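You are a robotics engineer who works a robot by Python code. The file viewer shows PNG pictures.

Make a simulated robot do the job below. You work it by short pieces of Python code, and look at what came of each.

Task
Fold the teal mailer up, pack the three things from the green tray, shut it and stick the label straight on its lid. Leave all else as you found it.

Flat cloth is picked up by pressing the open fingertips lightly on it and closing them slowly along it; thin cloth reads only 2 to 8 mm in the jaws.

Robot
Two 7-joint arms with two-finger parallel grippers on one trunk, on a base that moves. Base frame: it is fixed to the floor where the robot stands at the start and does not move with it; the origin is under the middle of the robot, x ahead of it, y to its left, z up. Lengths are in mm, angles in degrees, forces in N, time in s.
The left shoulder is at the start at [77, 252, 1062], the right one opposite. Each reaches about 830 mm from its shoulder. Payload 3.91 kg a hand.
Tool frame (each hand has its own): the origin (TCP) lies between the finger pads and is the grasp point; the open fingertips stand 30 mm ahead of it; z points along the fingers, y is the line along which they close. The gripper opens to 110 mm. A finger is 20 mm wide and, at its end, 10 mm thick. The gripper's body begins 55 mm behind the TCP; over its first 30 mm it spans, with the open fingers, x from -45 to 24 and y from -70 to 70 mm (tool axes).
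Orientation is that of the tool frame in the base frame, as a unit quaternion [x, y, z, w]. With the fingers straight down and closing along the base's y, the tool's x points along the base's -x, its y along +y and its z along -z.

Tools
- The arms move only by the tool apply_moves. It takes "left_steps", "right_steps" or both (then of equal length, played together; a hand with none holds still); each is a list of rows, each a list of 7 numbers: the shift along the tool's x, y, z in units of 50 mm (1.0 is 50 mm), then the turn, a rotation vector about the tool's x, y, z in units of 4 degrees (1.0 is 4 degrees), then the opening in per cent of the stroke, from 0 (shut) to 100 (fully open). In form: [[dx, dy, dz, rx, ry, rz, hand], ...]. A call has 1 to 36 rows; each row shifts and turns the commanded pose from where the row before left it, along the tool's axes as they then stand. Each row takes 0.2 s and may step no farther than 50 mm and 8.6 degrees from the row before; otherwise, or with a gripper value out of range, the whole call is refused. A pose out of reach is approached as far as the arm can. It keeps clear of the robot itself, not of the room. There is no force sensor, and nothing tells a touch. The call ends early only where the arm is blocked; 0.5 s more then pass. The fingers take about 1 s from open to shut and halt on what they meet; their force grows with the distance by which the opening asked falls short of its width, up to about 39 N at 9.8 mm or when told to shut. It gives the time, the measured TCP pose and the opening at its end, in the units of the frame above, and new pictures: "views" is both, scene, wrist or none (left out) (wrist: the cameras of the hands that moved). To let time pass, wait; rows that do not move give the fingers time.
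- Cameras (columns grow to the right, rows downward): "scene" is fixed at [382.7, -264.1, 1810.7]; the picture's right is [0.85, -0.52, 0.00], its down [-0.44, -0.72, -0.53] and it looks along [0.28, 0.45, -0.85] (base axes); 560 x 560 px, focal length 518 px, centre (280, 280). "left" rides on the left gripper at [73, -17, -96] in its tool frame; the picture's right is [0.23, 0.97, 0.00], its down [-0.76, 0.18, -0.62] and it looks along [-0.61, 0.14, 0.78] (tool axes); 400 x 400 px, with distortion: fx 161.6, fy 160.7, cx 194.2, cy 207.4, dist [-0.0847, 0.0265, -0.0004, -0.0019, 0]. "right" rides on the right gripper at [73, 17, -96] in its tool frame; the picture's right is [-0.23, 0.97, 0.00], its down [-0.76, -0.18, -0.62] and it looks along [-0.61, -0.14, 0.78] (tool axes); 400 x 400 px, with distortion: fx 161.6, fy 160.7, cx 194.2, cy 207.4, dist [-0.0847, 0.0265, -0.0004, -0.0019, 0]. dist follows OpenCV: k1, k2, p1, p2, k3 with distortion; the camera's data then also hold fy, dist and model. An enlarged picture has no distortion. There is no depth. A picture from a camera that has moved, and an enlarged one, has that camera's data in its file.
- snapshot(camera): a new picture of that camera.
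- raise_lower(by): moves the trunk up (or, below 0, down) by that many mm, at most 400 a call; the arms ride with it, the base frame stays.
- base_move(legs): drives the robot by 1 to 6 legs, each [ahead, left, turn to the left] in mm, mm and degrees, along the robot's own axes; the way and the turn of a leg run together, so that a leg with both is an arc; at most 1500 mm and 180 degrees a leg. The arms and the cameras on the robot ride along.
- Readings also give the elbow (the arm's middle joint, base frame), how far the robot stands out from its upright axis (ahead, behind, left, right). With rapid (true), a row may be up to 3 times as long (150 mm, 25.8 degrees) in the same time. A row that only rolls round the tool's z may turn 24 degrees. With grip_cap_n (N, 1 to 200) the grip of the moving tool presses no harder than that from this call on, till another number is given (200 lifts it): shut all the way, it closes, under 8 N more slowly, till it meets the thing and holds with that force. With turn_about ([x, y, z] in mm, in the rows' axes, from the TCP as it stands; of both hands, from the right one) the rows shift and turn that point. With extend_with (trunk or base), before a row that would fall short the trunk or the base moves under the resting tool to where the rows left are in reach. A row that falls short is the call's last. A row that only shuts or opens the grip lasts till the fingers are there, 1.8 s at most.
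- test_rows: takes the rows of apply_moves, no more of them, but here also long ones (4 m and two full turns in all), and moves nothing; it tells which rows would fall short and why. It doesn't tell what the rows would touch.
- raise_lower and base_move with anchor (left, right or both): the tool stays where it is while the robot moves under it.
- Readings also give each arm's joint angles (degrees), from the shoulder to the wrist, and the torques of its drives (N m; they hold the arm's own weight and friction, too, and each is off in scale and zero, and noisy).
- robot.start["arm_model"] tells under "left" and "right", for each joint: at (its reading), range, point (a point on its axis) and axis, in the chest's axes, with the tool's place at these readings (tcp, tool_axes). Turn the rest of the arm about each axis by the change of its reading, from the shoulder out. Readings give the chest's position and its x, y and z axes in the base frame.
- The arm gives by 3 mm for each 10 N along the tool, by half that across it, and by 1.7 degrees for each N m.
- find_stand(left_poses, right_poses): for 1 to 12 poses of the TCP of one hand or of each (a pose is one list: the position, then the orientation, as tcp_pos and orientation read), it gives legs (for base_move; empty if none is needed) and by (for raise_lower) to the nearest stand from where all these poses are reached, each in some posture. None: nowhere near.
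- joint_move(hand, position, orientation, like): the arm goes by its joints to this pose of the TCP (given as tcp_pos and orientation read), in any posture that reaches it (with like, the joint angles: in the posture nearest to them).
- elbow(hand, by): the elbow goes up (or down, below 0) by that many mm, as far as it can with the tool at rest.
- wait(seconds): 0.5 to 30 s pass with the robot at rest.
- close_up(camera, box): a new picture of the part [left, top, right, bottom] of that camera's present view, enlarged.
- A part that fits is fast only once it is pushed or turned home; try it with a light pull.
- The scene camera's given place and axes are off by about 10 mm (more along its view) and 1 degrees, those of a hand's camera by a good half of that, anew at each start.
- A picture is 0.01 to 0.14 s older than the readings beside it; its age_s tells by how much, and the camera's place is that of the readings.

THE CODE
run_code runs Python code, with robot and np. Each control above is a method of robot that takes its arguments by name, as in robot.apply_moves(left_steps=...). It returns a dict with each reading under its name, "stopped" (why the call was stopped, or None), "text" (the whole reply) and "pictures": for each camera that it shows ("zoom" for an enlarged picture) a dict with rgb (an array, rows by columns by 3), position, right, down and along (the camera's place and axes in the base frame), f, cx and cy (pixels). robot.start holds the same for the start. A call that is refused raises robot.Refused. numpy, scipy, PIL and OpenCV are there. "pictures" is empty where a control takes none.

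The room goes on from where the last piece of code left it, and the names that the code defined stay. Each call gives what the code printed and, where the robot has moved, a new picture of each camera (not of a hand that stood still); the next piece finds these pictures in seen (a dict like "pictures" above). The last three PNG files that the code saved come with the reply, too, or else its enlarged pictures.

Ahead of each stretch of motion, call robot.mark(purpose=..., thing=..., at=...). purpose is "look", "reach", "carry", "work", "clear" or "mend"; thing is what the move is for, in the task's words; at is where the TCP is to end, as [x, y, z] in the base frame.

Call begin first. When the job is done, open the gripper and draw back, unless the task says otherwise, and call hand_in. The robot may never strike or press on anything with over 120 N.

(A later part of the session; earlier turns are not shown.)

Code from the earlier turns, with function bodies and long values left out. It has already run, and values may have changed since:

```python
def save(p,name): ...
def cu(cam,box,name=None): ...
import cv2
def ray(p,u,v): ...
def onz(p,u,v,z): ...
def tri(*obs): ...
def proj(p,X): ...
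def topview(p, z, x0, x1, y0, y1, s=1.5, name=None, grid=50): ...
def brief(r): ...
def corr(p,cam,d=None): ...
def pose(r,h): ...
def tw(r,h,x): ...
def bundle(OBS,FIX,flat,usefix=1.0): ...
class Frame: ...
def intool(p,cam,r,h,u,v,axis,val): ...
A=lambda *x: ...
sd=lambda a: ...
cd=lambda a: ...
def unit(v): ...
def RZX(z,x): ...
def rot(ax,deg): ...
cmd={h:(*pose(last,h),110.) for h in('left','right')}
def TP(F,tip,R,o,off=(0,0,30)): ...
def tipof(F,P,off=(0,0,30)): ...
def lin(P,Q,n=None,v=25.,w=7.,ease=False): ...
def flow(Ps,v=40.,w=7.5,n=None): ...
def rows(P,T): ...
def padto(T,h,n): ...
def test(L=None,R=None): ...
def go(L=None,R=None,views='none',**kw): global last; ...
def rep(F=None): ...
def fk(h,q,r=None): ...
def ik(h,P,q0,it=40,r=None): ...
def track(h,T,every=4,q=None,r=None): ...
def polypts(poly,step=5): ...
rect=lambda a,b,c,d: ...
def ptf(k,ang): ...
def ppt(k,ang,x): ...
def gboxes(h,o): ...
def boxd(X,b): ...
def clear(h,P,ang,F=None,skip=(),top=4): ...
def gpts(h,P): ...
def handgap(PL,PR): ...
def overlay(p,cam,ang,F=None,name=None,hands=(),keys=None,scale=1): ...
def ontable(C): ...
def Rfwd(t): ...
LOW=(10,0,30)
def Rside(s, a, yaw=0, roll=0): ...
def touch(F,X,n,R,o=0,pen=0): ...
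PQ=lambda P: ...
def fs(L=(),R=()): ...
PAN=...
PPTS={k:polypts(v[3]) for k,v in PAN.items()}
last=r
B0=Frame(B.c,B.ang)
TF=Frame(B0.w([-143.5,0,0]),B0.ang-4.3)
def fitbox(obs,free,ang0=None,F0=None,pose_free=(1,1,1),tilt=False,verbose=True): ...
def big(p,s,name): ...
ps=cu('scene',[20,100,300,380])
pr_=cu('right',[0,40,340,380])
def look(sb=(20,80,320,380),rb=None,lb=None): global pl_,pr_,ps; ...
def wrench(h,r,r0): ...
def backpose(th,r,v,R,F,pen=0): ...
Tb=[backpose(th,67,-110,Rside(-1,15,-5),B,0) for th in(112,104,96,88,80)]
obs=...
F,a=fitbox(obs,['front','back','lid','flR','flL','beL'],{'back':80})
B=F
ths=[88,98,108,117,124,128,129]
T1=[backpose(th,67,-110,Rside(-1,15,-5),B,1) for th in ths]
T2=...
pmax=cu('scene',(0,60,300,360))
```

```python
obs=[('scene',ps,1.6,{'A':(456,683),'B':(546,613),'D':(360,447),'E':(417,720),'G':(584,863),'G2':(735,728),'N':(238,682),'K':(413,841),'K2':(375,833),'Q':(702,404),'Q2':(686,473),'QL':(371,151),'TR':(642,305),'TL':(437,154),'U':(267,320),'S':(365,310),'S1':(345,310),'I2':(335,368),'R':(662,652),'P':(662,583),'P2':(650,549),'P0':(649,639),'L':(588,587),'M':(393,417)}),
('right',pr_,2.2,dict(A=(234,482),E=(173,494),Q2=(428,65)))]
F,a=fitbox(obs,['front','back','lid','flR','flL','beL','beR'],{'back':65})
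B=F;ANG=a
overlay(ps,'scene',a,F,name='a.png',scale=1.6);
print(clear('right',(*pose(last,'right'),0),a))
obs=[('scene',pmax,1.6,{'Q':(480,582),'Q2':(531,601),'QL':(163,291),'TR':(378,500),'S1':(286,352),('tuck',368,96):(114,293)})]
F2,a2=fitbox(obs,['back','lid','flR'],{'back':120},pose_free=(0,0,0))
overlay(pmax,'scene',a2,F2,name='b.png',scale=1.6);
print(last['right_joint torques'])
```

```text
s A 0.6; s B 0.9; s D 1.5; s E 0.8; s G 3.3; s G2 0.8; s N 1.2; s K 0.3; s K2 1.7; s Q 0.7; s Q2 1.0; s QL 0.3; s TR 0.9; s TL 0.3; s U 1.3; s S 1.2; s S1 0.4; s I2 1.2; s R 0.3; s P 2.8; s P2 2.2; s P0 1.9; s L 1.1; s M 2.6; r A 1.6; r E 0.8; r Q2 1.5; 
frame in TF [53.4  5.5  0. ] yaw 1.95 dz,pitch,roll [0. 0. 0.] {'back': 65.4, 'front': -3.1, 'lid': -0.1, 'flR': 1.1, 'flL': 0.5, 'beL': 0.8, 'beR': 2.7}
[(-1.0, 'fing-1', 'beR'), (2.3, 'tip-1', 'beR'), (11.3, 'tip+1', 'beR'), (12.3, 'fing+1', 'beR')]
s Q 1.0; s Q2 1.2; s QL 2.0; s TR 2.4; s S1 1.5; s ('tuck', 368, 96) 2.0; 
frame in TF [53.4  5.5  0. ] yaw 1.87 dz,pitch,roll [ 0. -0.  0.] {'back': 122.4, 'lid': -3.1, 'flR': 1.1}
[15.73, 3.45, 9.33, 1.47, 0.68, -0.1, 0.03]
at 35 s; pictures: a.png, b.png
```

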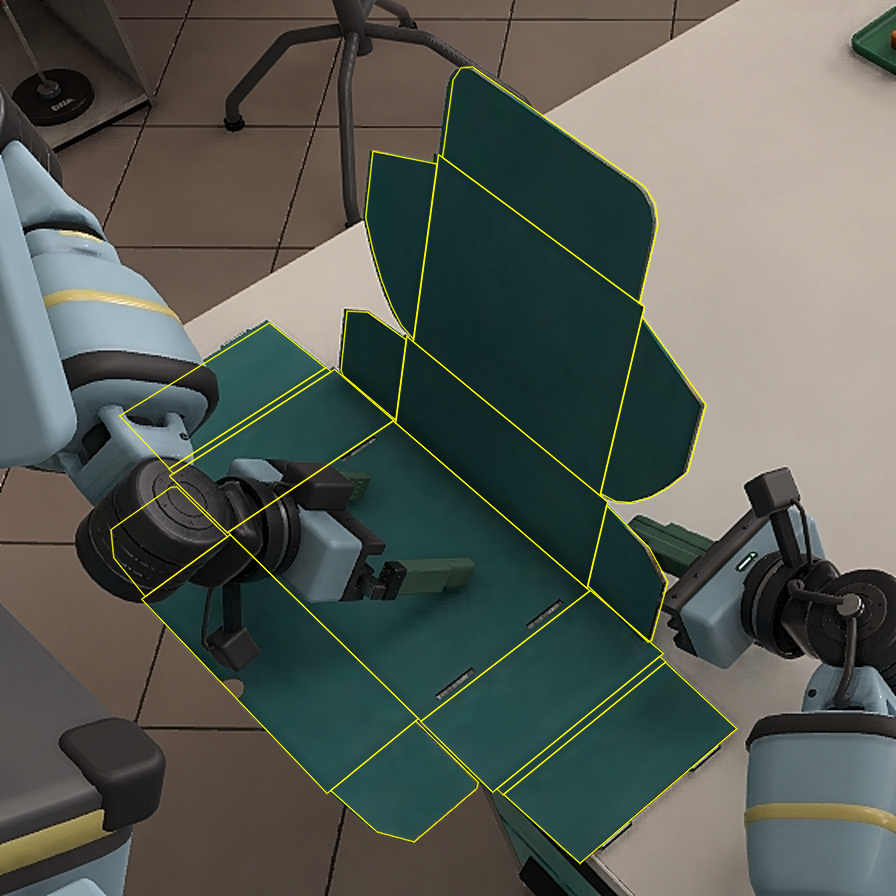

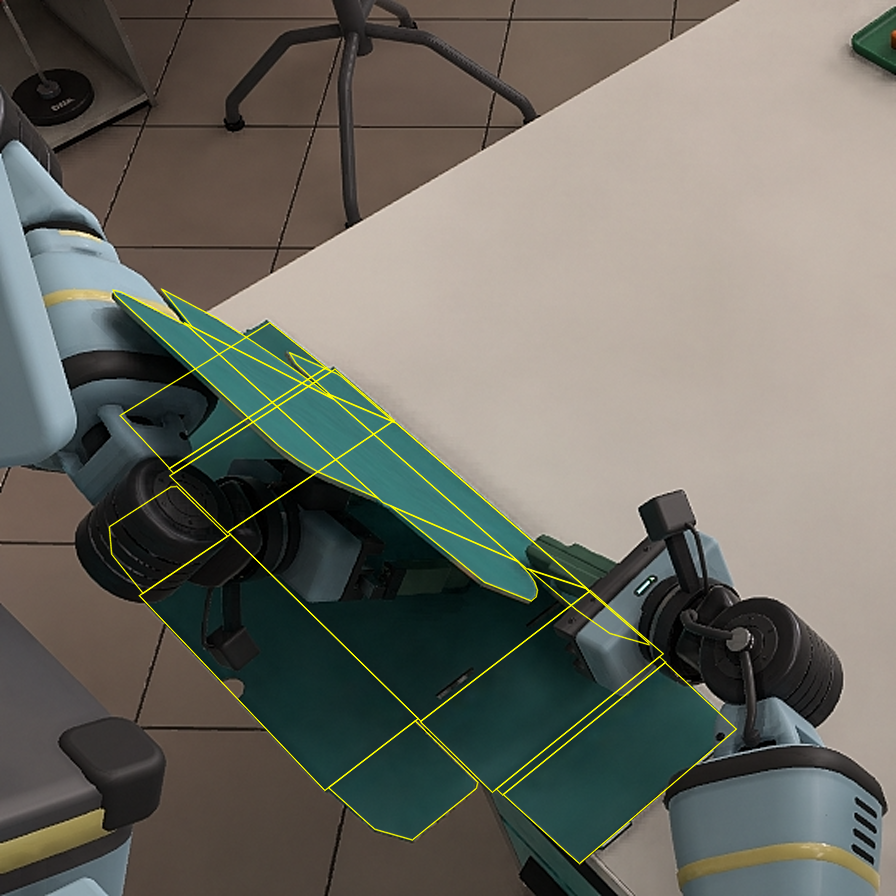

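```python
def Rb(th): return Rside(-1,np.interp(th,[70,125,155],[15,15,12]),np.interp(th,[70,125,155],[-5,-5,-8]))
T1=[backpose(th,r,v,Rb(th),B,1) for th,r,v in((68,60,-124),(74,65,-113),(83,67,-110),(93,67,-110),(103,67,-110),(112,67,-110),(118,67,-110),(121,67,-110))]
ths=[126,132,138,144,149,153,155]
T2=[backpose(th,66,-111,Rb(th),B,1) for th in ths]
for th,P in zip(ths,T2): print(th,tipof(B,P).round(0),clear('right',P,{'back':th},skip=[('tip','back'),('tip','lid'),('tip','beR')]))
L0=cmd['left']
Lw=TP(B,[-140,225,-5],Rside(1,5),0)
wayL=[(L0[0]+A(0,0,14),L0[1],110.),TP(B,[-10,70,22],Rfwd(42),90,LOW),TP(B,[-40,170,45],rot([0,0,1],-15)*Rfwd(30),50,LOW),TP(B,[-90,235,55],rot([0,0,1],-50)*RZX([0.25,-0.5,-0.8],[-1,0,0]),0),TP(B,[-130,235,30],Rside(1,25),0),Lw]
TL=lin(L0,wayL[0],n=2)+flow(wayL,v=35)
print(len(TL));track('left',TL,3)
print([clear('left',P,{'back':120,'front':-3},top=1) for P in TL])
print(test(L=TL))
```

```text
126 [  49. -111.   60.] [(1.3, 'fing-1', 'beR'), (8.3, 'tip-1', 'flR'), (11.8, 'fing-1', 'flR'), (13.1, 'fing+1', 'beR')]
132 [  42. -111.   57.] [(1.8, 'fing-1', 'beR'), (8.8, 'tip-1', 'flR'), (12.9, 'fing+1', 'beR'), (13.4, 'fing-1', 'flR')]
138 [  36. -111.   53.] [(2.4, 'fing-1', 'beR'), (9.0, 'tip-1', 'flR'), (12.5, 'fing+1', 'beR'), (14.7, 'fing-1', 'flR')]
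144 [  31. -111.   49.] [(2.9, 'fing-1', 'beR'), (8.8, 'tip-1', 'flR'), (11.8, 'fing+1', 'beR'), (14.3, 'body2', 'inR')]
149 [  27. -111.   44.] [(3.4, 'fing-1', 'beR'), (8.5, 'tip-1', 'flR'), (8.9, 'body2', 'inR'), (11.1, 'fing+1', 'beR')]
153 [  23. -111.   41.] [(3.7, 'fing-1', 'beR'), (4.3, 'body2', 'inR'), (7.3, 'body2', 'table'), (8.1, 'tip-1', 'flR')]
155 [  22. -111.   39.] [(1.8, 'body2', 'inR'), (3.8, 'fing-1', 'beR'), (4.8, 'body2', 'table'), (7.9, 'tip-1', 'flR')]
39
l 0 [ 137.   14. -102.  128. -125.   94.  -64.] err 0.0 elbow [-65. 300. 239.] wrist [-135.    9.  162.]
l 3 [ 140.   23. -100.  136. -121.   92.  -68.] err 0.0 elbow [-84. 350. 251.] wrist [-147.   55.  187.]
l 6 [ 144.   46.  -96.  143. -109.   82.  -91.] err 0.0 elbow [-155.  461.  251.] wrist [-145.  153.  225.]
l 9 [ 144.   64.  -94.  141.  -90.   73. -124.] err 0.0 elbow [-235.  526.  224.] wrist [-126.  238.  248.]
l 12 [ 141.   74.  -92.  132.  -67.   74. -156.] err 0.0 elbow [-279.  549.  199.] wrist [-90. 310. 251.]
l 15 [ 120.   73.  -74.  121.  -52.   87. -172.] err 9.4 elbow [-269.  548.  166.] wrist [-44. 350. 237.]
l 18 [ 107.   73.  -62.  120.  -48.   90. -159.] err 0.0 elbow [-274.  549.  144.] wrist [-38. 366. 222.]
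l 21 [ 105.   77.  -64.  119.  -42.   86. -143.] err 0.0 elbow [-293.  555.  144.] wrist [-42. 385. 203.]
l 24 [ 104.   81.  -66.  120.  -37.   81. -129.] err 0.0 elbow [-316.  561.  147.] wrist [-53. 402. 182.]
l 27 [ 101.   85.  -68.  122.  -33.   75. -115.] err 0.0 elbow [-342.  565.  152.] wrist [-71. 417. 161.]
l 30 [  99.   90.  -71.  125.  -30.   68. -102.] err 0.0 elbow [-369.  568.  160.] wrist [-94. 428. 143.]
l 33 [ 97.  95. -73. 129. -28.  61. -90.] err 0.0 elbow [-394.  568.  170.] wrist [-120.  433.  128.]
l 36 [  93.   96.  -80.  128.  -17.   57. -100.] err 0.0 elbow [-401.  567.  169.] wrist [-134.  443.   75.]
l 38 [  90.   93.  -88.  124.   -6.   58. -117.] err 0.0 elbow [-385.  568.  155.] wrist [-140.  444.   14.]
[[(-0.1, 'tip-1', 'base')], [(6.1, 'tip-1', 'base')], [(10.7, 'body2', 'lid')], [(13.6, 'body2', 'lid')], [(12.5, 'body2', 'flL')], [(5.9, 'body2', 'flL')], [(5.8, 'body2', 'flL')], [(10.6, 'body2', 'flL')], [(16.3, 'body2', 'flL')], [(21.7, 'body2', 'flL')], [(28.1, 'body2', 'flL')], [(35.8, 'body2', 'flL')], [(42.7, 'tip+1', 'inL')], [(43.5, 'tip+1', 'inL')], [(45.7, 'tip+1', 'inL')], [(50.0, 'tip+1', 'inL')], [(52.1, 'tip+1', 'inL')], [(52.4, 'tip+1', 'inL')], [(53.0, 'tip+1', 'inL')], [(53.9, 'tip+1', 'inL')], [(54.9, 'tip+1', 'inL')], [(55.6, 'body', 'table')], [(57.2, 'tip+1', 'inL')], [(58.5, 'tip+1', 'inL')], [(59.7, 'tip+1', 'inL')], [(60.9, 'tip+1', 'inL')], [(61.6, 'tip+1', 'inL')], [(60.6, 'tip-1', 'inL')], [(58.8, 'tip-1', 'inL')], [(57.1, 'tip-1', 'inL')], [(55.5, 'tip-1', 'inL')], [(54.1, 'tip-1', 'inL')], [(48.8, 'body', 'table')], [(52.3, 'tip-1', 'inL')], [(52.1, 'tip-1', 'inL')], [(52.4, 'tip-1', 'inL')], [(43.6, 'body', 'inL')], [(35.8, 'body', 'inL')], [(30.9, 'body', 'inL')]]
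every row is in reach
at 35 s; pictures: scene
```

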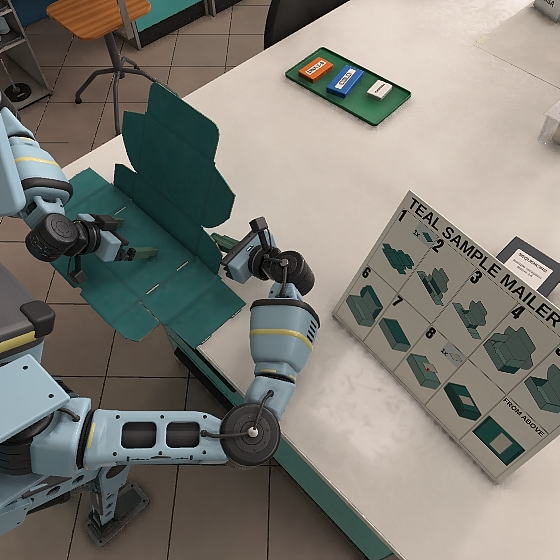

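```python
def Rin(s,a,yaw=0):
    # fingers point inward from side s, a deg below level, camera toward the robot; yaw>0 points them forward
    return rot([0,0,1],s*yaw)*RZX([0,-s*cd(a),-sd(a)],[-1,0,0])
def frontpose(th,r,v,R,F,pen=0):
    n=A(sd(th),0,cd(th));e=A(-cd(th),0,sd(th));return touch(F,A(-76,v,-1.5)+e*r-n*1.5,n,R,0,pen)
Lw=TP(B,[-160,225,-18],Rin(1,-5,12),0)
wayL=[(L0[0]+A(0,0,14),L0[1],110.),TP(B,[-20,70,22],Rfwd(42),90,LOW),TP(B,[-60,170,45],Rin(1,70,0)*rot([0,1,0],-25),50,LOW),TP(B,[-130,225,25],Rin(1,35,10),0),Lw]
print([B.R.inv().apply(P[1].apply([0,0,1])).round(2) for P in wayL])
TL=lin(L0,wayL[0],n=2)+flow(wayL,v=35)
print(len(TL));q=track('left',TL,3)
print([clear('left',P,{'back':120,'front':-3},top=1)[0] for P in TL])
def Rf(th): return Rin(1,np.interp(th,[0,20,60,90,155],[-8,-5,12,22,38]),np.interp(th,[0,90,155],[12,12,5]))
ths=[-6,5,15,30,45,60,75,90,105,120,135,145,155]
TF1=[frontpose(th,67,104,Rf(th),B,0) for th in ths]
for th,P in zip(ths,TF1): print(th,tipof(B,P).round(0),clear('left',P,{'front':th,'back':90},skip=[('tip','front')]))
track('left',TF1,3,q)
print(test(L=TL+lin(Lw,TF1[0])+TF1))
```

```text
[array([ 0.71,  0.02, -0.71]), array([ 0.67,  0.  , -0.74]), array([ 0.42, -0.31, -0.85]), array([ 0.14, -0.81, -0.57]), array([ 0.21, -0.97,  0.09])]
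22
l 0 [ 137.   14. -102.  128. -125.   94.  -64.] err 0.0 elbow [-65. 300. 239.] wrist [-135.    9.  162.]
l 3 [ 139.   22.  -99.  136. -121.   93.  -66.] err 0.0 elbow [-81. 343. 251.] wrist [-154.   51.  185.]
l 6 [ 140.   47.  -93.  144. -109.   81.  -79.] err 11.4 elbow [-157.  467.  236.] wrist [-147.  159.  224.]
l 9 [ 137.   74.  -89.  144.  -88.   65. -102.] err 10.7 elbow [-277.  549.  194.] wrist [-141.  274.  233.]
l 12 [ 131.   93.  -91.  143.  -64.   54. -130.] err 0.0 elbow [-386.  568.  162.] wrist [-158.  363.  192.]
l 15 [ 129.  103. -104.  139.  -42.   50. -158.] err 0.0 elbow [-442.  563.  148.] wrist [-171.  415.  126.]
l 18 [ 162.  118. -144.  135.  -38.   57. -172.] err 1.6 elbow [-489.  531.   51.] wrist [-195.  438.   42.]
l 21 [ 170.  138. -147.  128.  -40.   70. -172.] err 54.5 elbow [-532.  463.  -31.] wrist [-224.  469.  -16.]
[(-0.1, 'tip-1', 'base'), (6.1, 'tip-1', 'base'), (11.7, 'tip+1', 'base'), (17.4, 'tip+1', 'base'), (22.2, 'tip+1', 'outL'), (18.2, 'body2', 'lid'), (11.9, 'body2', 'lid'), (12.0, 'body2', 'flL'), (21.5, 'body', 'flL'), (28.8, 'body', 'flL'), (31.7, 'tip+1', 'inL'), (31.5, 'tip+1', 'inL'), (35.5, 'tip+1', 'inL'), (43.3, 'tip+1', 'inL'), (46.3, 'tip+1', 'feL'), (44.6, 'tip+1', 'feL'), (43.2, 'tip+1', 'feL'), (42.2, 'tip+1', 'feL'), (41.7, 'tip+1', 'feL'), (41.8, 'tip-1', 'feL'), (42.5, 'tip-1', 'feL'), (43.3, 'tip-1', 'feL')]
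-6 [-141.  104.  -21.] [(-0.9, 'fing-1', 'feL'), (1.6, 'tip-1', 'feL'), (2.2, 'car-1', 'feL'), (7.3, 'body', 'feL')]
5 [-144.  104.   -8.] [(-1.0, 'fing-1', 'feL'), (1.1, 'tip-1', 'feL'), (3.4, 'car-1', 'feL'), (7.2, 'body', 'feL')]
15 [-144.  104.    3.] [(0.2, 'fing-1', 'feL'), (1.1, 'tip-1', 'feL'), (5.3, 'car-1', 'feL'), (7.1, 'body', 'feL')]
30 [-142.  104.   19.] [(-0.1, 'fing-1', 'feL'), (1.1, 'tip-1', 'feL'), (6.4, 'body', 'feL'), (8.1, 'car-1', 'feL')]
45 [-134.  104.   35.] [(0.7, 'fing-1', 'feL'), (0.8, 'tip-1', 'feL'), (6.6, 'body', 'feL'), (7.8, 'tip+1', 'feL')]
60 [-123.  104.   49.] [(1.0, 'tip-1', 'feL'), (3.8, 'fing-1', 'feL'), (5.9, 'tip+1', 'feL'), (7.4, 'fing+1', 'feL')]
75 [-107.  104.   60.] [(2.0, 'tip-1', 'feL'), (4.1, 'tip+1', 'feL'), (5.9, 'fing-1', 'feL'), (6.2, 'fing+1', 'feL')]
90 [-88. 104.  66.] [(2.5, 'tip+1', 'feL'), (2.5, 'tip-1', 'feL'), (6.3, 'fing+1', 'feL'), (6.9, 'fing-1', 'feL')]
105 [-71. 104.  66.] [(1.3, 'tip+1', 'feL'), (4.0, 'tip-1', 'feL'), (6.9, 'fing+1', 'feL'), (10.5, 'fing-1', 'feL')]
120 [-54. 104.  63.] [(1.6, 'tip+1', 'feL'), (6.8, 'tip-1', 'feL'), (8.0, 'fing+1', 'feL'), (15.5, 'fing-1', 'feL')]
135 [-38. 104.  56.] [(1.8, 'tip+1', 'feL'), (9.1, 'tip-1', 'feL'), (9.8, 'fing+1', 'feL'), (19.7, 'fing-1', 'feL')]
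145 [-29. 104.  48.] [(2.0, 'tip+1', 'feL'), (10.3, 'tip-1', 'feL'), (11.1, 'fing+1', 'feL'), (22.1, 'fing-1', 'feL')]
155 [-21. 104.  38.] [(1.9, 'tip+1', 'feL'), (11.2, 'tip-1', 'feL'), (12.6, 'fing+1', 'feL'), (23.3, 'fing+1', 'front')]
l 0 [ 170.  124. -147.  142.  -38.   37. -172.] err 200.7 elbow [-493.  514.   15.] wrist [-206.  408.   59.]
l 3 [ 167.   91. -147.  144.   17.   26. -172.] err 229.3 elbow [-371.  568.  152.] wrist [-159.  346.  113.]
l 6 [ 125.   83. -103.  144.  -43.   20. -148.] err 18.3 elbow [-325.  563.  159.] wrist [-144.  315.  123.]
l 9 [ 135.   71. -102.  134.  -52.   33. -131.] err 0.0 elbow [-263.  544.  185.] wrist [-84. 293. 171.]
l 12 [ 136.   63. -104.  125.  -54.   41. -132.] err 0.0 elbow [-220.  523.  196.] wrist [-36. 277. 174.]
left hand would fall short: row 6, 7, 8, 9, 10, 11, 12, 13, 14, 15, 16, 17, 18, 19, 20, 21, 22, 23, 24, 25, 26, 27, 28, 29, 30, 31 (row 6: joint 4 at its end (1 is at the shoulder); short by 19.0 mm and 4.0 degrees; another posture of the arm reaches the last pose; with extend_with the robot looks for a place from which the rows are in reach)
at 35 s; pictures: scene
```

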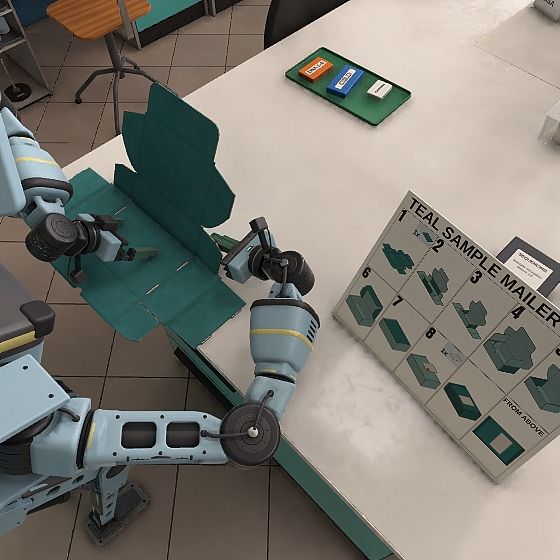

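```python
def Rb(th): return Rside(-1,np.interp(th,[70,125,155],[15,15,17]),np.interp(th,[70,125,155],[-5,-5,-10]))
T1=[backpose(th,r,v,Rb(th),B,1) for th,r,v in((68,60,-124),(74,65,-113),(83,67,-110),(93,67,-110),(103,67,-110),(111,67,-110),(117,67,-110),(120,67,-110))]
ths=[126,132,138,144,149,153,155]
T2=[backpose(th,66,-111,Rb(th),B,1) for th in ths]
for th,P in zip(ths,T2): print(th,tipof(B,P).round(0),clear('right',P,{'back':th},skip=[('tip','back'),('tip','lid'),('tip','beR')]))
wayL=[(L0[0]+A(0,0,16),L0[1],110.),TP(B,[5,70,16],Rfwd(45),90,LOW),TP(B,[6,170,20],Rfwd(44),40,LOW),TP(B,[0,285,35],Rfwd(40),0,LOW)]
TL=lin(L0,wayL[0],n=2)+flow(wayL,v=40)
print(len(TL));q=track('left',TL,3)
print([clear('left',P,{'back':118,'front':-3},top=1)[0] for P in TL]);print([clear('left',TL[-1],{'back':t},top=1) for t in(130,140,155)])
print(test(L=TL),test(R=T1+T2))
```

```text
126 [  49. -111.   60.] [(1.3, 'fing-1', 'beR'), (8.3, 'tip-1', 'flR'), (11.8, 'fing-1', 'flR'), (13.2, 'fing+1', 'beR')]
132 [  42. -111.   57.] [(2.2, 'fing-1', 'beR'), (8.8, 'tip-1', 'flR'), (13.4, 'fing+1', 'beR'), (13.6, 'fing-1', 'flR')]
138 [  36. -111.   53.] [(3.4, 'fing-1', 'beR'), (8.9, 'tip-1', 'flR'), (13.4, 'fing+1', 'beR'), (15.0, 'fing-1', 'flR')]
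144 [  31. -111.   48.] [(4.4, 'fing-1', 'beR'), (8.8, 'tip-1', 'flR'), (13.2, 'fing+1', 'beR'), (16.2, 'fing-1', 'flR')]
149 [  26. -111.   44.] [(5.3, 'fing-1', 'beR'), (8.5, 'tip-1', 'flR'), (12.9, 'fing+1', 'beR'), (17.0, 'body', 'beR')]
153 [  23. -111.   40.] [(5.8, 'fing-1', 'beR'), (8.3, 'tip-1', 'flR'), (12.6, 'fing+1', 'beR'), (14.3, 'body2', 'inR')]
155 [  22. -111.   38.] [(6.1, 'fing-1', 'beR'), (8.1, 'tip-1', 'flR'), (12.4, 'fing+1', 'beR'), (12.6, 'body2', 'inR')]
11
l 0 [ 137.   14. -102.  128. -125.   94.  -64.] err 0.0 elbow [-66. 300. 239.] wrist [-135.    9.  163.]
l 3 [ 139.   25. -102.  137. -125.   91.  -69.] err 0.0 elbow [-88. 362. 249.] wrist [-143.   66.  178.]
l 6 [ 142.   48. -105.  144. -126.   84.  -81.] err 3.4 elbow [-160.  470.  238.] wrist [-138.  166.  185.]
l 9 [ 147.   70. -106.  144. -119.   76. -103.] err 3.8 elbow [-263.  541.  213.] wrist [-133.  261.  204.]
l 10 [ 148.   75. -106.  143. -116.   74. -110.] err 0.0 elbow [-289.  551.  204.] wrist [-134.  285.  210.]
[(0.6, 'tip-1', 'base'), (8.1, 'tip-1', 'base'), (12.2, 'tip-1', 'base'), (15.8, 'tip+1', 'base'), (17.0, 'body2', 'flL'), (14.9, 'body2', 'flL'), (12.9, 'body2', 'flL'), (10.1, 'body2', 'flL'), (7.1, 'body2', 'flL'), (19.7, 'body', 'flL'), (35.0, 'tip-1', 'inL')]
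[[(35.0, 'tip-1', 'inL')], [(35.0, 'tip-1', 'inL')], [(35.0, 'tip-1', 'inL')]]
left hand would fall short: row 8, 9 (row 8: joint 4 at its end (1 is at the shoulder); short by 34.0 mm and 1.0 degrees; another posture of the arm reaches the last pose; with extend_with the robot looks for a place from which the rows are in reach) every row is in reach
at 35 s; pictures: scene
```

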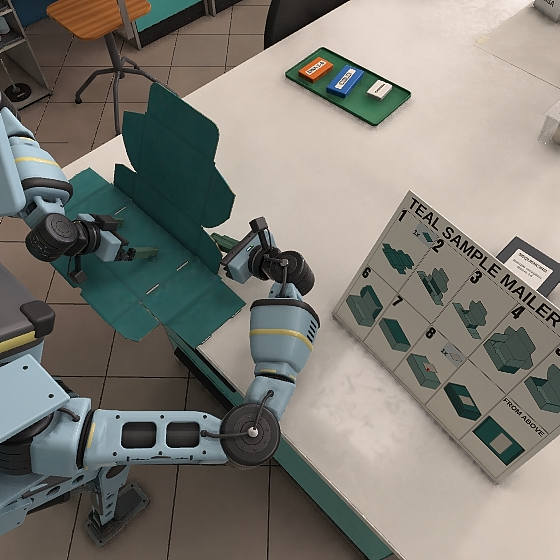

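```python
T1=[backpose(th,r,v,Rb(th),B,1) for th,r,v in((68,60,-124),(74,65,-113),(83,67,-110),(93,67,-110),(102,67,-110),(109,67,-110),(113,67,-110))]
ths=[118,125,132,138,144,149,153,155]
T2=[backpose(th,66,-111,Rb(th),B,1) for th in ths]
for (u1,t1,u2,t2,y) in[(8,36,20,30,0),(15,40,30,36,0),(15,38,35,33,0),(15,38,30,35,15)]:
    wayL=[(L0[0]+A(0,0,16),L0[1],110.),TP(B,[8,70,14],Rfwd(42),90,LOW),TP(B,[u1,170,14],rot([0,0,1],-y)*Rfwd(t1),40,LOW),TP(B,[u2,285,30],rot([0,0,1],-y)*Rfwd(t2),0,LOW)]
    TL=lin(L0,wayL[0],n=2)+flow(wayL,v=40)
    print([clear('left',P,{'back':112,'front':-3},top=1)[0][:2] for P in TL[3:]]);print([clear('left',TL[-1],{'back':t},top=1) for t in(120,130,140,155)])
    print(test(L=TL))
```

```text
[(14.0, 'tip+1'), (14.2, 'tip+1'), (14.0, 'tip+1'), (14.0, 'tip+1'), (7.5, 'body2'), (-0.4, 'body2'), (13.9, 'body'), (30.0, 'tip-1')]
[[(30.0, 'tip-1', 'inL')], [(30.0, 'tip-1', 'inL')], [(30.0, 'tip-1', 'inL')], [(30.0, 'tip-1', 'inL')]]
every row is in reach
[(14.0, 'tip+1'), (14.0, 'tip+1'), (14.1, 'tip+1'), (14.0, 'tip+1'), (10.3, 'body2'), (2.7, 'body2'), (14.1, 'body'), (30.0, 'tip-1')]
[[(30.0, 'tip-1', 'inL')], [(30.0, 'tip-1', 'inL')], [(30.0, 'tip-1', 'inL')], [(30.0, 'tip-1', 'inL')]]
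every row is in reach
[(14.0, 'tip+1'), (14.1, 'tip+1'), (14.1, 'tip+1'), (12.2, 'body2'), (3.9, 'body2'), (-4.2, 'body2'), (13.1, 'body'), (30.0, 'tip-1')]
[[(30.0, 'tip-1', 'inL')], [(30.0, 'tip-1', 'inL')], [(30.0, 'tip-1', 'inL')], [(30.0, 'tip-1', 'inL')]]
every row is in reach
[(14.0, 'tip+1'), (14.0, 'tip-1'), (11.9, 'body2'), (10.2, 'body2'), (12.1, 'body2'), (12.9, 'body2'), (24.9, 'body'), (30.0, 'tip-1')]
[[(30.0, 'tip-1', 'inL')], [(30.0, 'tip-1', 'inL')], [(30.0, 'tip-1', 'inL')], [(30.0, 'tip-1', 'inL')]]
every row is in reach
at 35 s; pictures: scene
```

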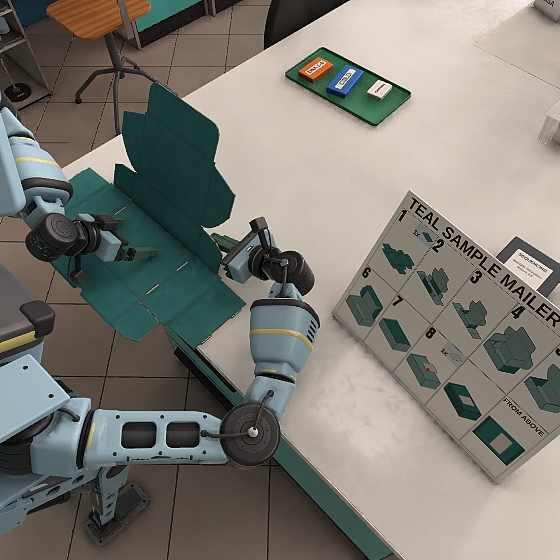

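```python
robot.mark(purpose='work',thing='back wall of the teal mailer (bend the crease further)',at=list(map(float,T2[-1][0])))
go(R=T1)
robot.mark(purpose='clear',thing='base of the teal mailer',at=list(map(float,TL[-1][0])))
go(L=TL)
look(sb=(0,60,300,360),rb=(0,20,340,360))
```

```text
left tip [21.8 14.1  6.9] err [ 0.8 -0.3  7.4] rot [ 0.  -1.2  0. ] open 109.8 J [ 137   14 -102  128 -126   94  -64] elb [-61. 298. 239.]
right tip [  63.3 -109.    65.6] err [1.3 1.  0.3] rot [ 0.  -0.2 -0. ] open 0.2 J [100  55 -66 102 -36  54 -69] elb [-152. -518.   90.]
t 37.3 chest [81.0, 372.0, 1074.6]
left tip [ 39.7 282.3  36.3] err [ 1.8 -0.6  0.6] rot [ 0.1 -0.  -0.2] open 0.0 J [ 146   74 -104  132 -103   66 -136] elb [-285.  548.  198.]
right tip [  63.2 -109.2   65.7] err [1.3 0.9 0.3] rot [ 0.1 -0.   0.3] open 0.2 J [101  55 -68 102 -35  53 -70] elb [-150. -520.   97.]
t 39.9 chest [82.0, 371.5, 1072.8]
at 40 s; pictures: scene, right, left, a.png, b.png
```

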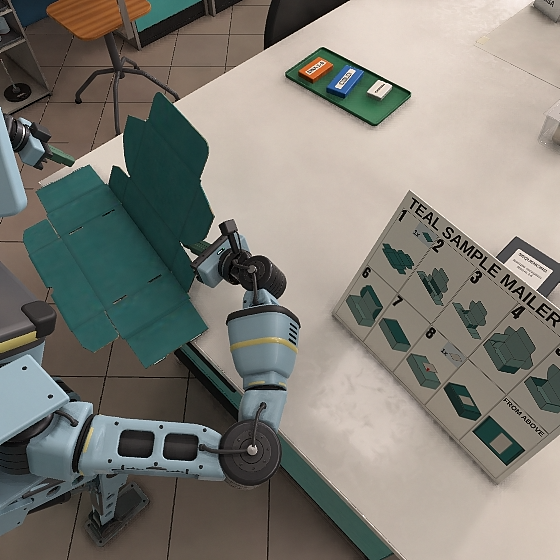

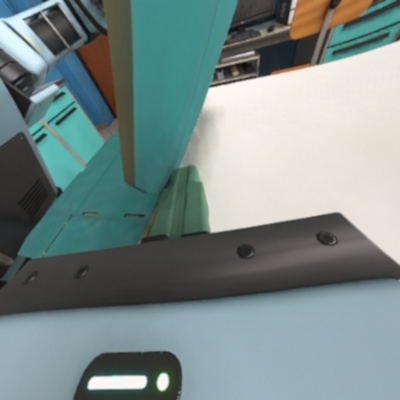

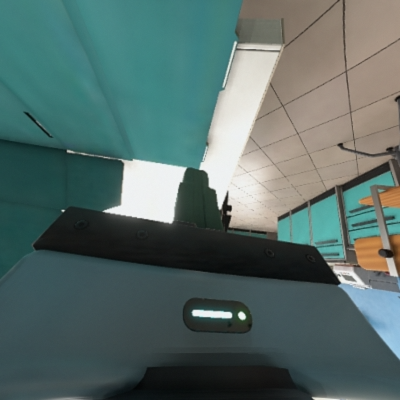

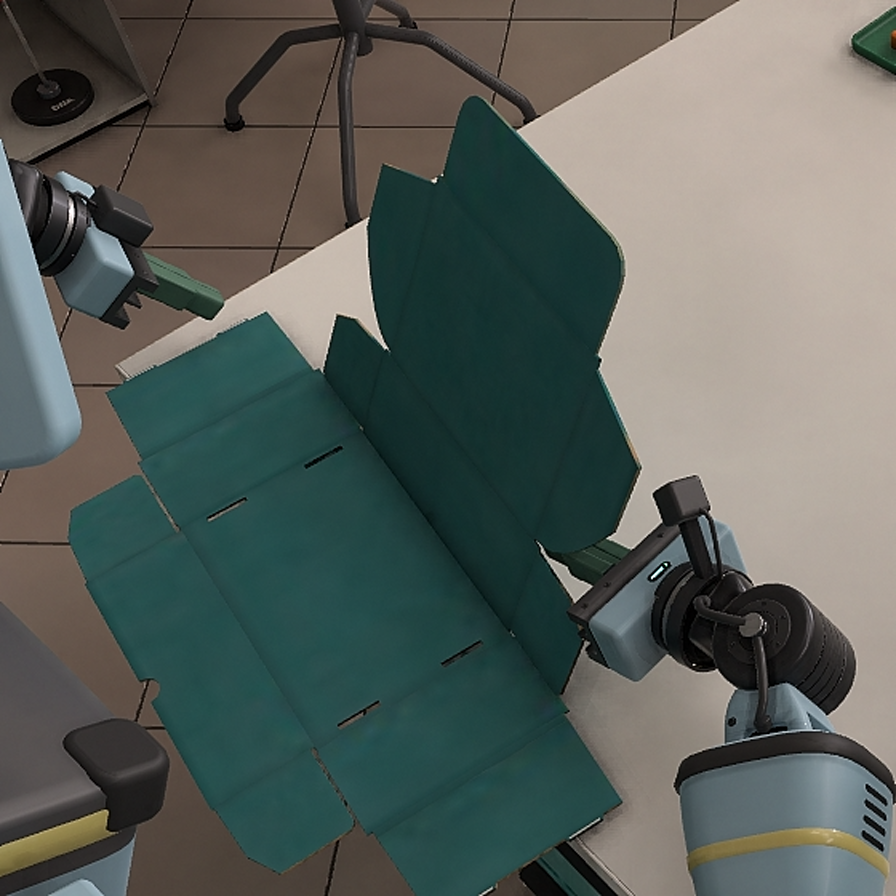

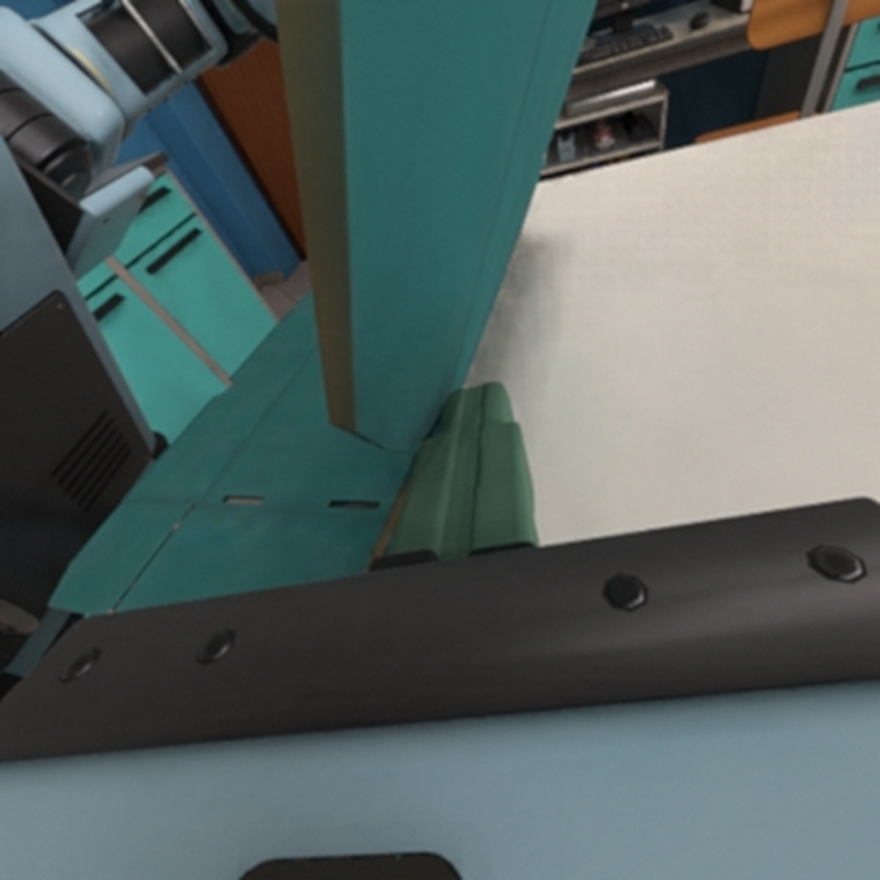

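```python
obs=[('scene',ps,1.6,{'A':(359,714),'B':(462,654),'C':(227,509),'D':(324,457),'E':(316,749),'F':(179,531),'G2':(622,802),'N':(157,685),'K':(279,872),'K2':(249,857),'J':(71,510),'J2':(69,541),'Q':(640,467),'Q2':(615,534),'QL':(383,164),'TR':(601,359),'TL':(438,177),'U':(267,312),'H':(107,393),'I':(139,464),'S':(352,318),'S1':(336,315),'I2':(320,369),'R':(568,711),'P0':(561,693),'L':(511,632),'M':(361,428)}),
('right',pr_,2.2,dict(A=(244,500),B=(354,504),E=(193,507),Q2=(343,428)))]
F,a=fitbox(obs,['front','back','lid','flR','flL','beL','beR','outR','outL'],{'back':65},tilt=True)
Bold=B;B=F;ANG=a
overlay(ps,'scene',a,F,name='a.png',scale=1.6);overlay(seen['left'],'left',a,F,name='b.png',scale=2.2);
print(clear('right',(*pose(last,'right'),0),a));print(tipof(B,(*pose(last,'right'),0)),tipof(B,(*pose(last,'left'),0)))
def com(a,F):
    X=np.concatenate([ppt(k,a,PPTS[k][-max(1,int(abs(cv2.contourArea(A(PAN[k][3]).astype(np.float32)))/25)):]) for k in PAN]);return TF.l(F.w(X.mean(0)))
print('com in table frame',com(a,B))
```

```text
s A 0.6; s B 0.4; s C 0.6; s D 0.7; s E 1.3; s F 0.6; s G2 0.2; s N 0.7; s K 1.8; s K2 0.2; s J 1.1; s J2 1.7; s Q 0.5; s Q2 1.2; s QL 0.7; s TR 1.1; s TL 0.9; s U 0.6; s H 1.2; s I 1.0; s S 1.0; s S1 0.2; s I2 2.1; s R 0.3; s P0 1.9; s L 1.5; s M 3.0; r A 0.7; r B 0.3; r E 1.6; r Q2 0.5; 
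frame in TF [ 9.1 23.6  0. ] yaw -7.92 dz,pitch,roll [0.1 3.  0.1] {'back': 58.7, 'front': -0.7, 'lid': -2.3, 'flR': 0.0, 'flL': -0.4, 'beL': -0.3, 'beR': -1.7, 'outR': -0.7, 'outL': 0.5}
[(-1.4, 'fing-1', 'flR'), (0.2, 'tip-1', 'flR'), (1.2, 'tip-1', 'lid'), (3.1, 'tip-1', 'back')]
[ 127.3  -108.53   65.66] [ 37.07 273.09  36.33]
com in table frame [54.28 16.36 50.88]
at 40 s; pictures: a.png, b.png
```

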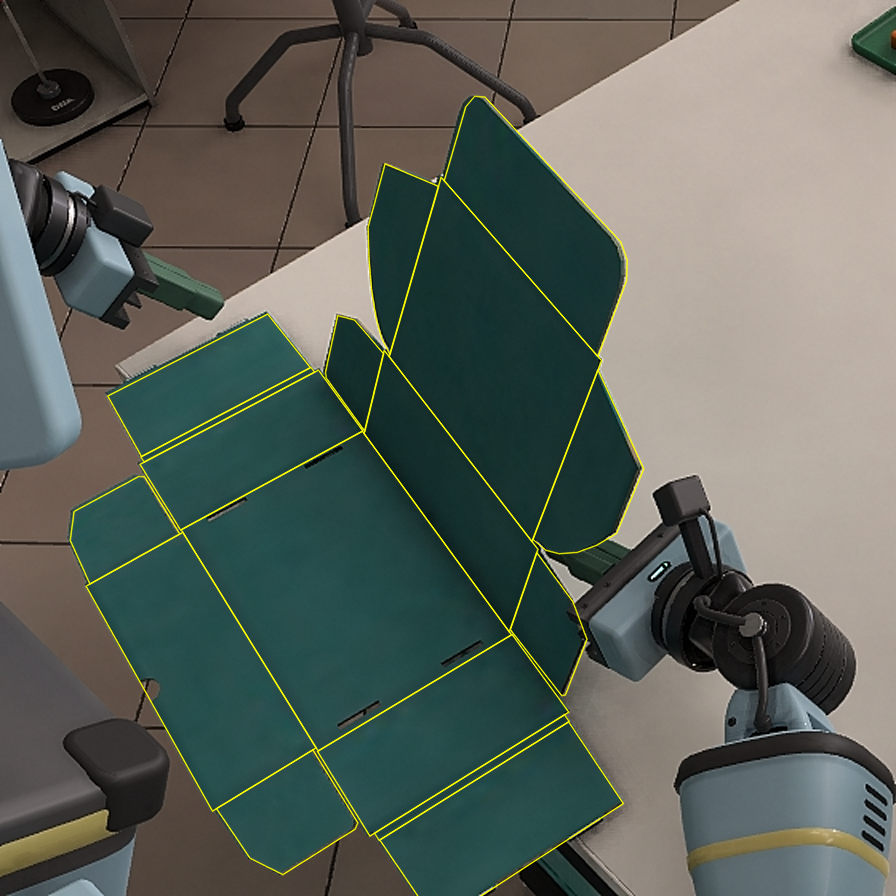

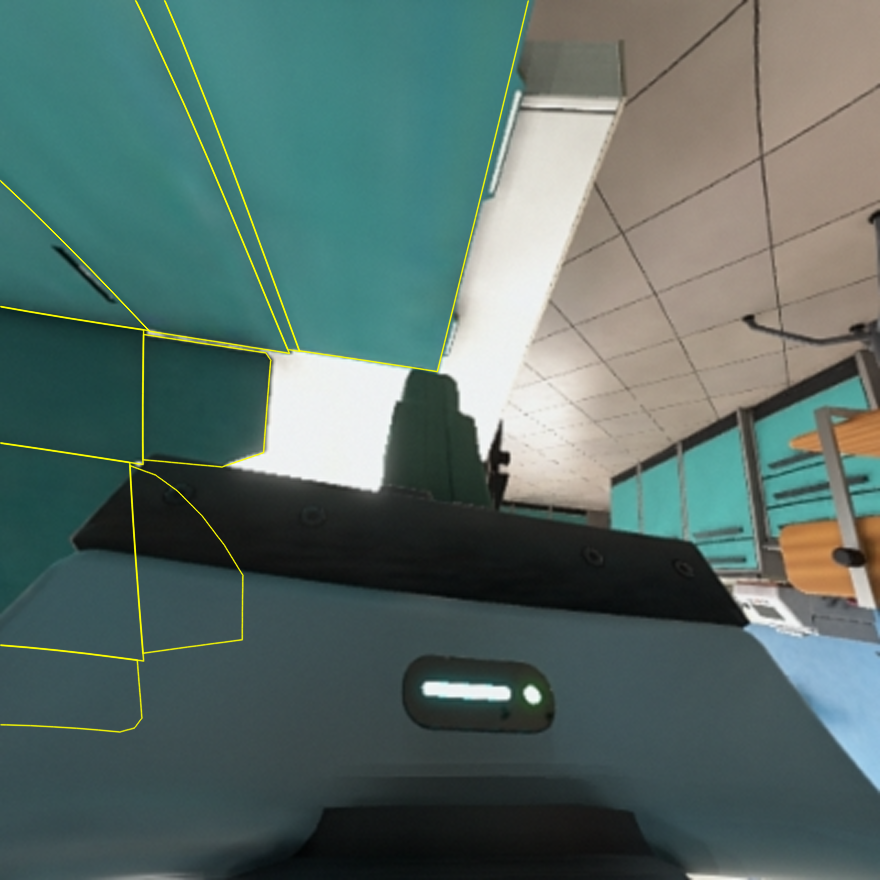

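```python
B2=Frame(TF.w([141,30,0]),TF.ang)
R0=cmd['right']
Rw=TP(B2,[150,-132,36],Rside(-1,17,8),0)
wayR=[R0,TP(B,[146,-113,52],Rside(-1,15,-8),0),TP(B,[175,-118,42],Rside(-1,16,-2),0),Rw]
TR=flow(wayR,v=25)
card=np.array([B0.w([64,-427,-3])+ (B0.w([215,-452,260])-B0.w([64,-427,-3]))*s+(B0.w([-5,-835,-3])-B0.w([64,-427,-3]))*t for s in np.linspace(0,1,25) for t in np.linspace(0,0.6,20)])
def segd(X,a,b): t=np.clip((X-a)@(b-a)/((b-a)@(b-a)),0,1);return np.linalg.norm(X-a-t[:,None]*(b-a),axis=1).min()
def cardgap(h,T,q=None):
    q=A(last[h+'_joint angles']) if q is None else q;out=[]
    for P in T:
        q,e,pts=ik(h,P,q,15);X=P[1].inv().apply(card-P[0])
        out.append(round(min(segd(card,pts[3],pts[5])-62,min(boxd(X,b).min() for b in gboxes(h,P[2]).values()))))
    return out
print(cardgap('right',TR),[clear('right',P,{'back':55},top=1)[0] for P in TR[1:5]],clear('right',Rw,{'back':52},B2));print(test(R=TR))
La=TP(B,[58,0,4],Rfwd(42),110,LOW);Lb=TP(B2,[70,0,2.5],Rfwd(42),110,LOW)
wayL=[cmd['left'],TP(B,[55,170,35],rot([0,0,1],-3)*Rfwd(30),50,LOW),TP(B,[50,50,22],Rfwd(38),110,LOW),La]
TL=flow(wayL,v=38);TL2=lin(La,Lb,n=12,ease=True)
print([clear('left',P,{'back':58},top=1)[0] for P in TL]);print(test(L=TL+TL2))
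Lh=TP(B2,[-122,-10,-8],Rfwd(45),110,LOW)
for th in(140,150,155): print(th,clear('left',Lh,{'back':th},B2,skip=[('tip','front'),('tip','table'),('fing','front')]))
print(fs([Lh]))
```

```text
[92, 88, 81, 65, 49, 35, 29, 34, 43] [(17.9, 'fing-1', 'flR'), (16.8, 'body2', 'table'), (15.3, 'body2', 'table'), (14.3, 'body2', 'table')] [(9.0, 'fing-1', 'beR'), (10.3, 'body2', 'inR'), (11.3, 'car-1', 'beR'), (13.3, 'body2', 'table')]
every row is in reach
[(32.4, 'tip+1', 'inL'), (34.1, 'tip+1', 'inL'), (28.7, 'tip-1', 'beL'), (26.2, 'tip+1', 'beL'), (26.0, 'tip+1', 'beL'), (26.7, 'tip+1', 'beL'), (26.3, 'tip-1', 'base'), (21.3, 'tip+1', 'base'), (13.3, 'tip+1', 'base'), (4.1, 'tip+1', 'base')]
every row is in reach
140 [(14.1, 'fing+1', 'table'), (14.1, 'fing-1', 'table'), (31.3, 'tip+1', 'base'), (31.3, 'tip-1', 'base')]
150 [(-5.9, 'body2', 'tuck'), (14.1, 'fing+1', 'table'), (14.1, 'fing-1', 'table'), (14.7, 'wrist', 'tuck')]
155 [(-24.5, 'body2', 'tuck'), (-2.0, 'body', 'tuck'), (13.2, 'body', 'lid'), (14.1, 'fing+1', 'table')]
legs: [] by: 0.0
at 40 s; pictures: scene
```

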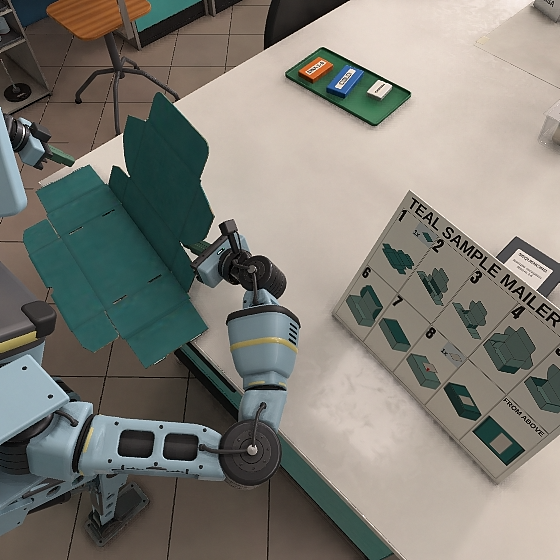

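```python
robot.mark(purpose='mend',thing='teal mailer (push it back onto the table)',at=list(map(float,Lb[0])))
go(L=TL,R=TR)
look(sb=(0,60,320,380),lb=(0,60,400,260))
```

```text
left tip [66.4  1.2 10.4] err [ 1.   1.1 -0.3] rot [0.2 0.1 0.2] open 109.6 J [ 140   19 -103  130 -123   82  -76] elb [-85. 299. 253.]
right tip [297.6 -85.4  34.6] err [ 1.4  0.1 -1.5] rot [0.1 0.1 0.5] open 0.2 J [105  38 -68  66 -40  56 -73] elb [  37. -462.   90.]
t 42.9 chest [81.4, 370.3, 1072.3]
at 43 s; pictures: scene, right, left, a.png, c.png
```

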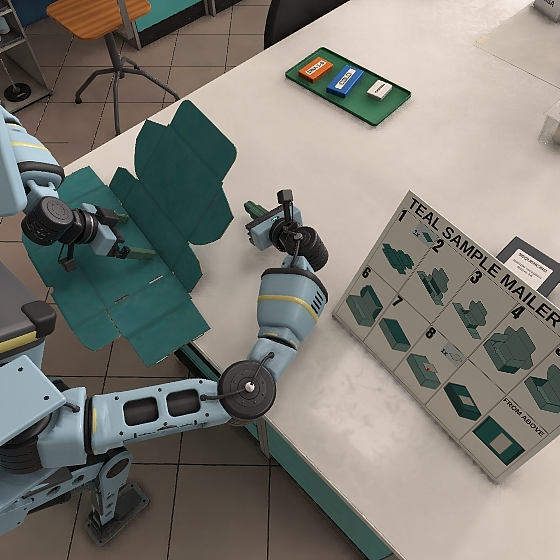

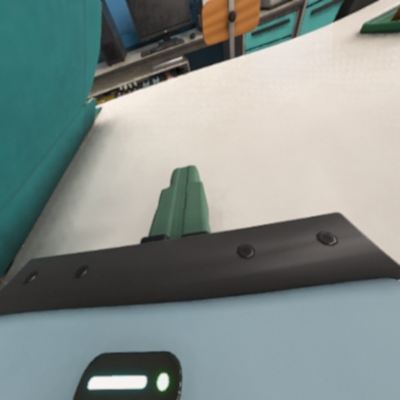

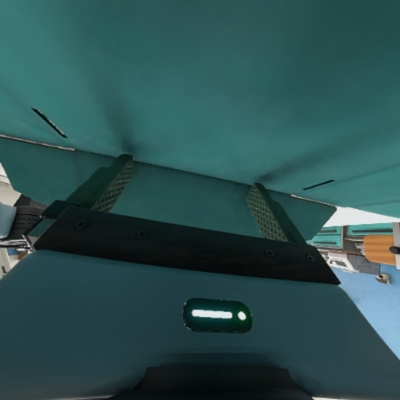

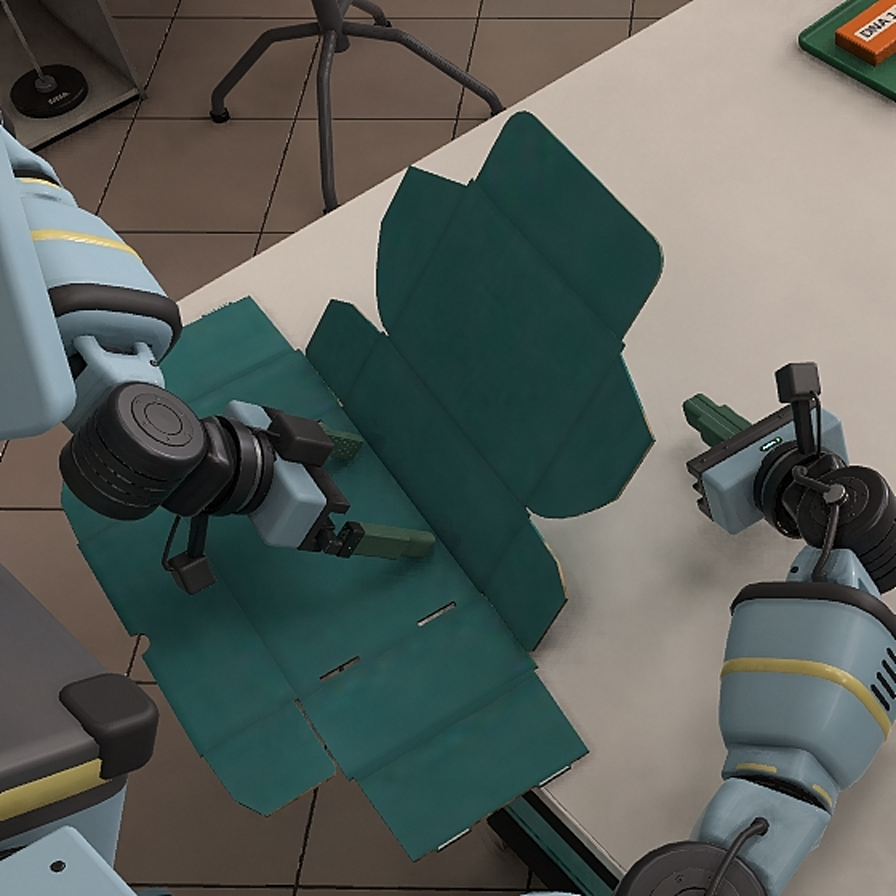

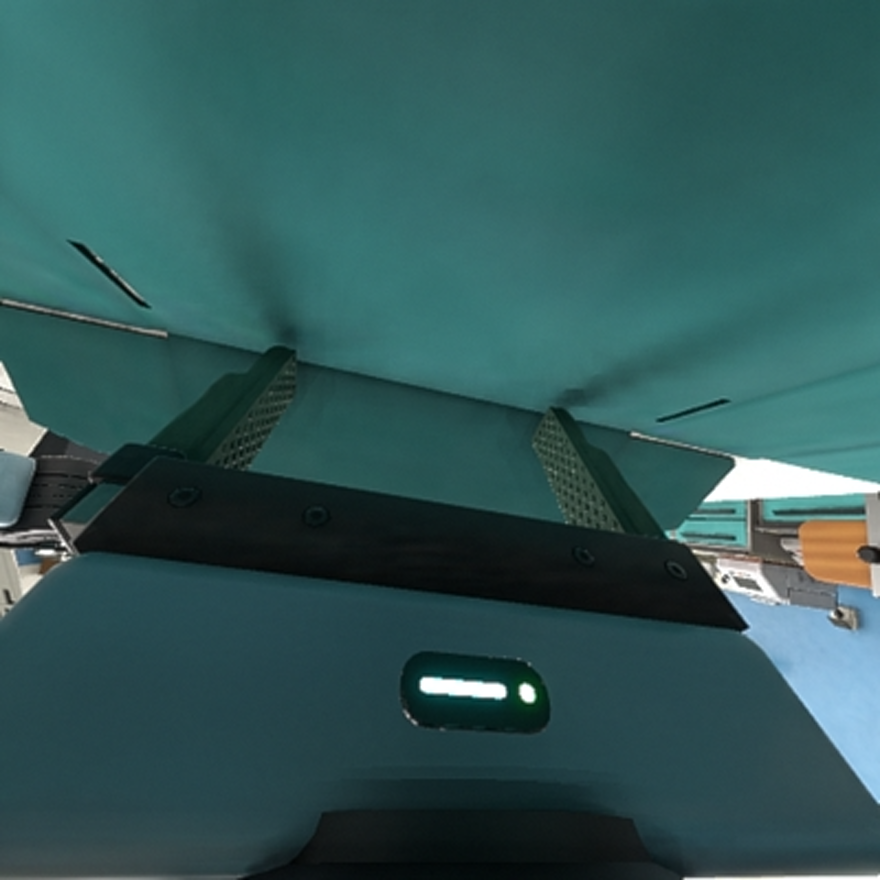

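```python
obs=[('scene',ps,1.6,{'A':(339,668),'B':(437,614),'E':(298,700),'G2':(589,754),'G':(416,861),'N':(149,640),'K':(267,815),'K2':(237,800),'Q':(654,439),'Q2':(619,500),'QL':(410,166),'TR':(625,345),'TL':(472,180),'U':(249,296),'S':(352,303),'S1':(331,299),'I2':(300,349),'R':(538,667),'P0':(531,650),'P':(567,600),'L':(481,593),'M':(341,402)}),
('left',pl_,2.2,dict(B=(111,276),D=(692,410),L=(166,334),M=(632,434)))]
F,a=fitbox(obs,['front','back','lid','flR','flL','beL','beR','outR','outL'],{'back':55})
B=F;ANG=a
print(tipof(B,(*pose(last,'left'),0),LOW),clear('left',(*pose(last,'left'),110),a))
print(clear('right',Rw,{'back':a['back'],'lid':a['lid']},B2))
```

```text
s A 0.5; s B 0.9; s E 1.5; s G2 0.7; s G 1.8; s N 1.7; s K 0.6; s K2 0.9; s Q 0.8; s Q2 1.4; s QL 0.2; s TR 1.0; s TL 0.5; s U 0.5; s S 1.2; s S1 0.8; s I2 1.5; s R 0.8; s P0 2.2; s P 1.7; s L 1.9; s M 4.0; l B 2.5; l D 2.0; l L 1.5; l M 1.3; 
frame in TF [10.3 22.8  0. ] yaw -7.36 dz,pitch,roll [-0.  0.  0.] {'back': 45.6, 'front': -3.8, 'lid': 1.3, 'flR': 0.8, 'flL': 0.8, 'beL': 1.6, 'beR': 0.1, 'outR': -1.6, 'outL': 0.9}
[57.7   1.32  3.69] [(3.8, 'tip-1', 'base'), (3.9, 'tip+1', 'base'), (6.5, 'tip-1', 'table'), (6.8, 'tip+1', 'table')]
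[(3.1, 'fing-1', 'beR'), (8.9, 'tip-1', 'beR'), (9.8, 'car-1', 'beR'), (10.3, 'body2', 'inR')]
at 43 s; pictures: none, as the robot has not moved
```

```python
B2=Frame(TF.w([138,28,0]),TF.ang)
Lb0=TP(B,[75,1,3],Rfwd(40),110,LOW);Lb=TP(B2,[77,0,3],Rfwd(40),110,LOW)
TL=lin(cmd['left'],Lb0,n=2)+lin(Lb0,Lb,n=12,ease=True)
print(test(L=TL))
robot.mark(purpose='mend',thing='teal mailer (push it back onto the table)',at=list(map(float,Lb[0])))
go(L=TL)
look(sb=(30,40,330,340),lb=(0,60,400,260),rb=(0,20,340,360))
```

```text
every row is in reach
left tip [208.5  33.1  10.6] err [-1.4  0.8  1.2] rot [-0.1  0.1 -0.1] open 109.6 J [ 136   16 -104   99 -118   72  -94] elb [-72. 284. 234.]
right tip [295.2 -87.7  34.9] err [ 1.1  0.  -1.3] rot [0.3 0.1 0.4] open 0.2 J [105  37 -68  66 -40  56 -73] elb [  33. -461.   87.]
t 46.1 chest [81.9, 370.7, 1075.2]
at 46 s; pictures: scene, left, a.png, b.png, c.png
```

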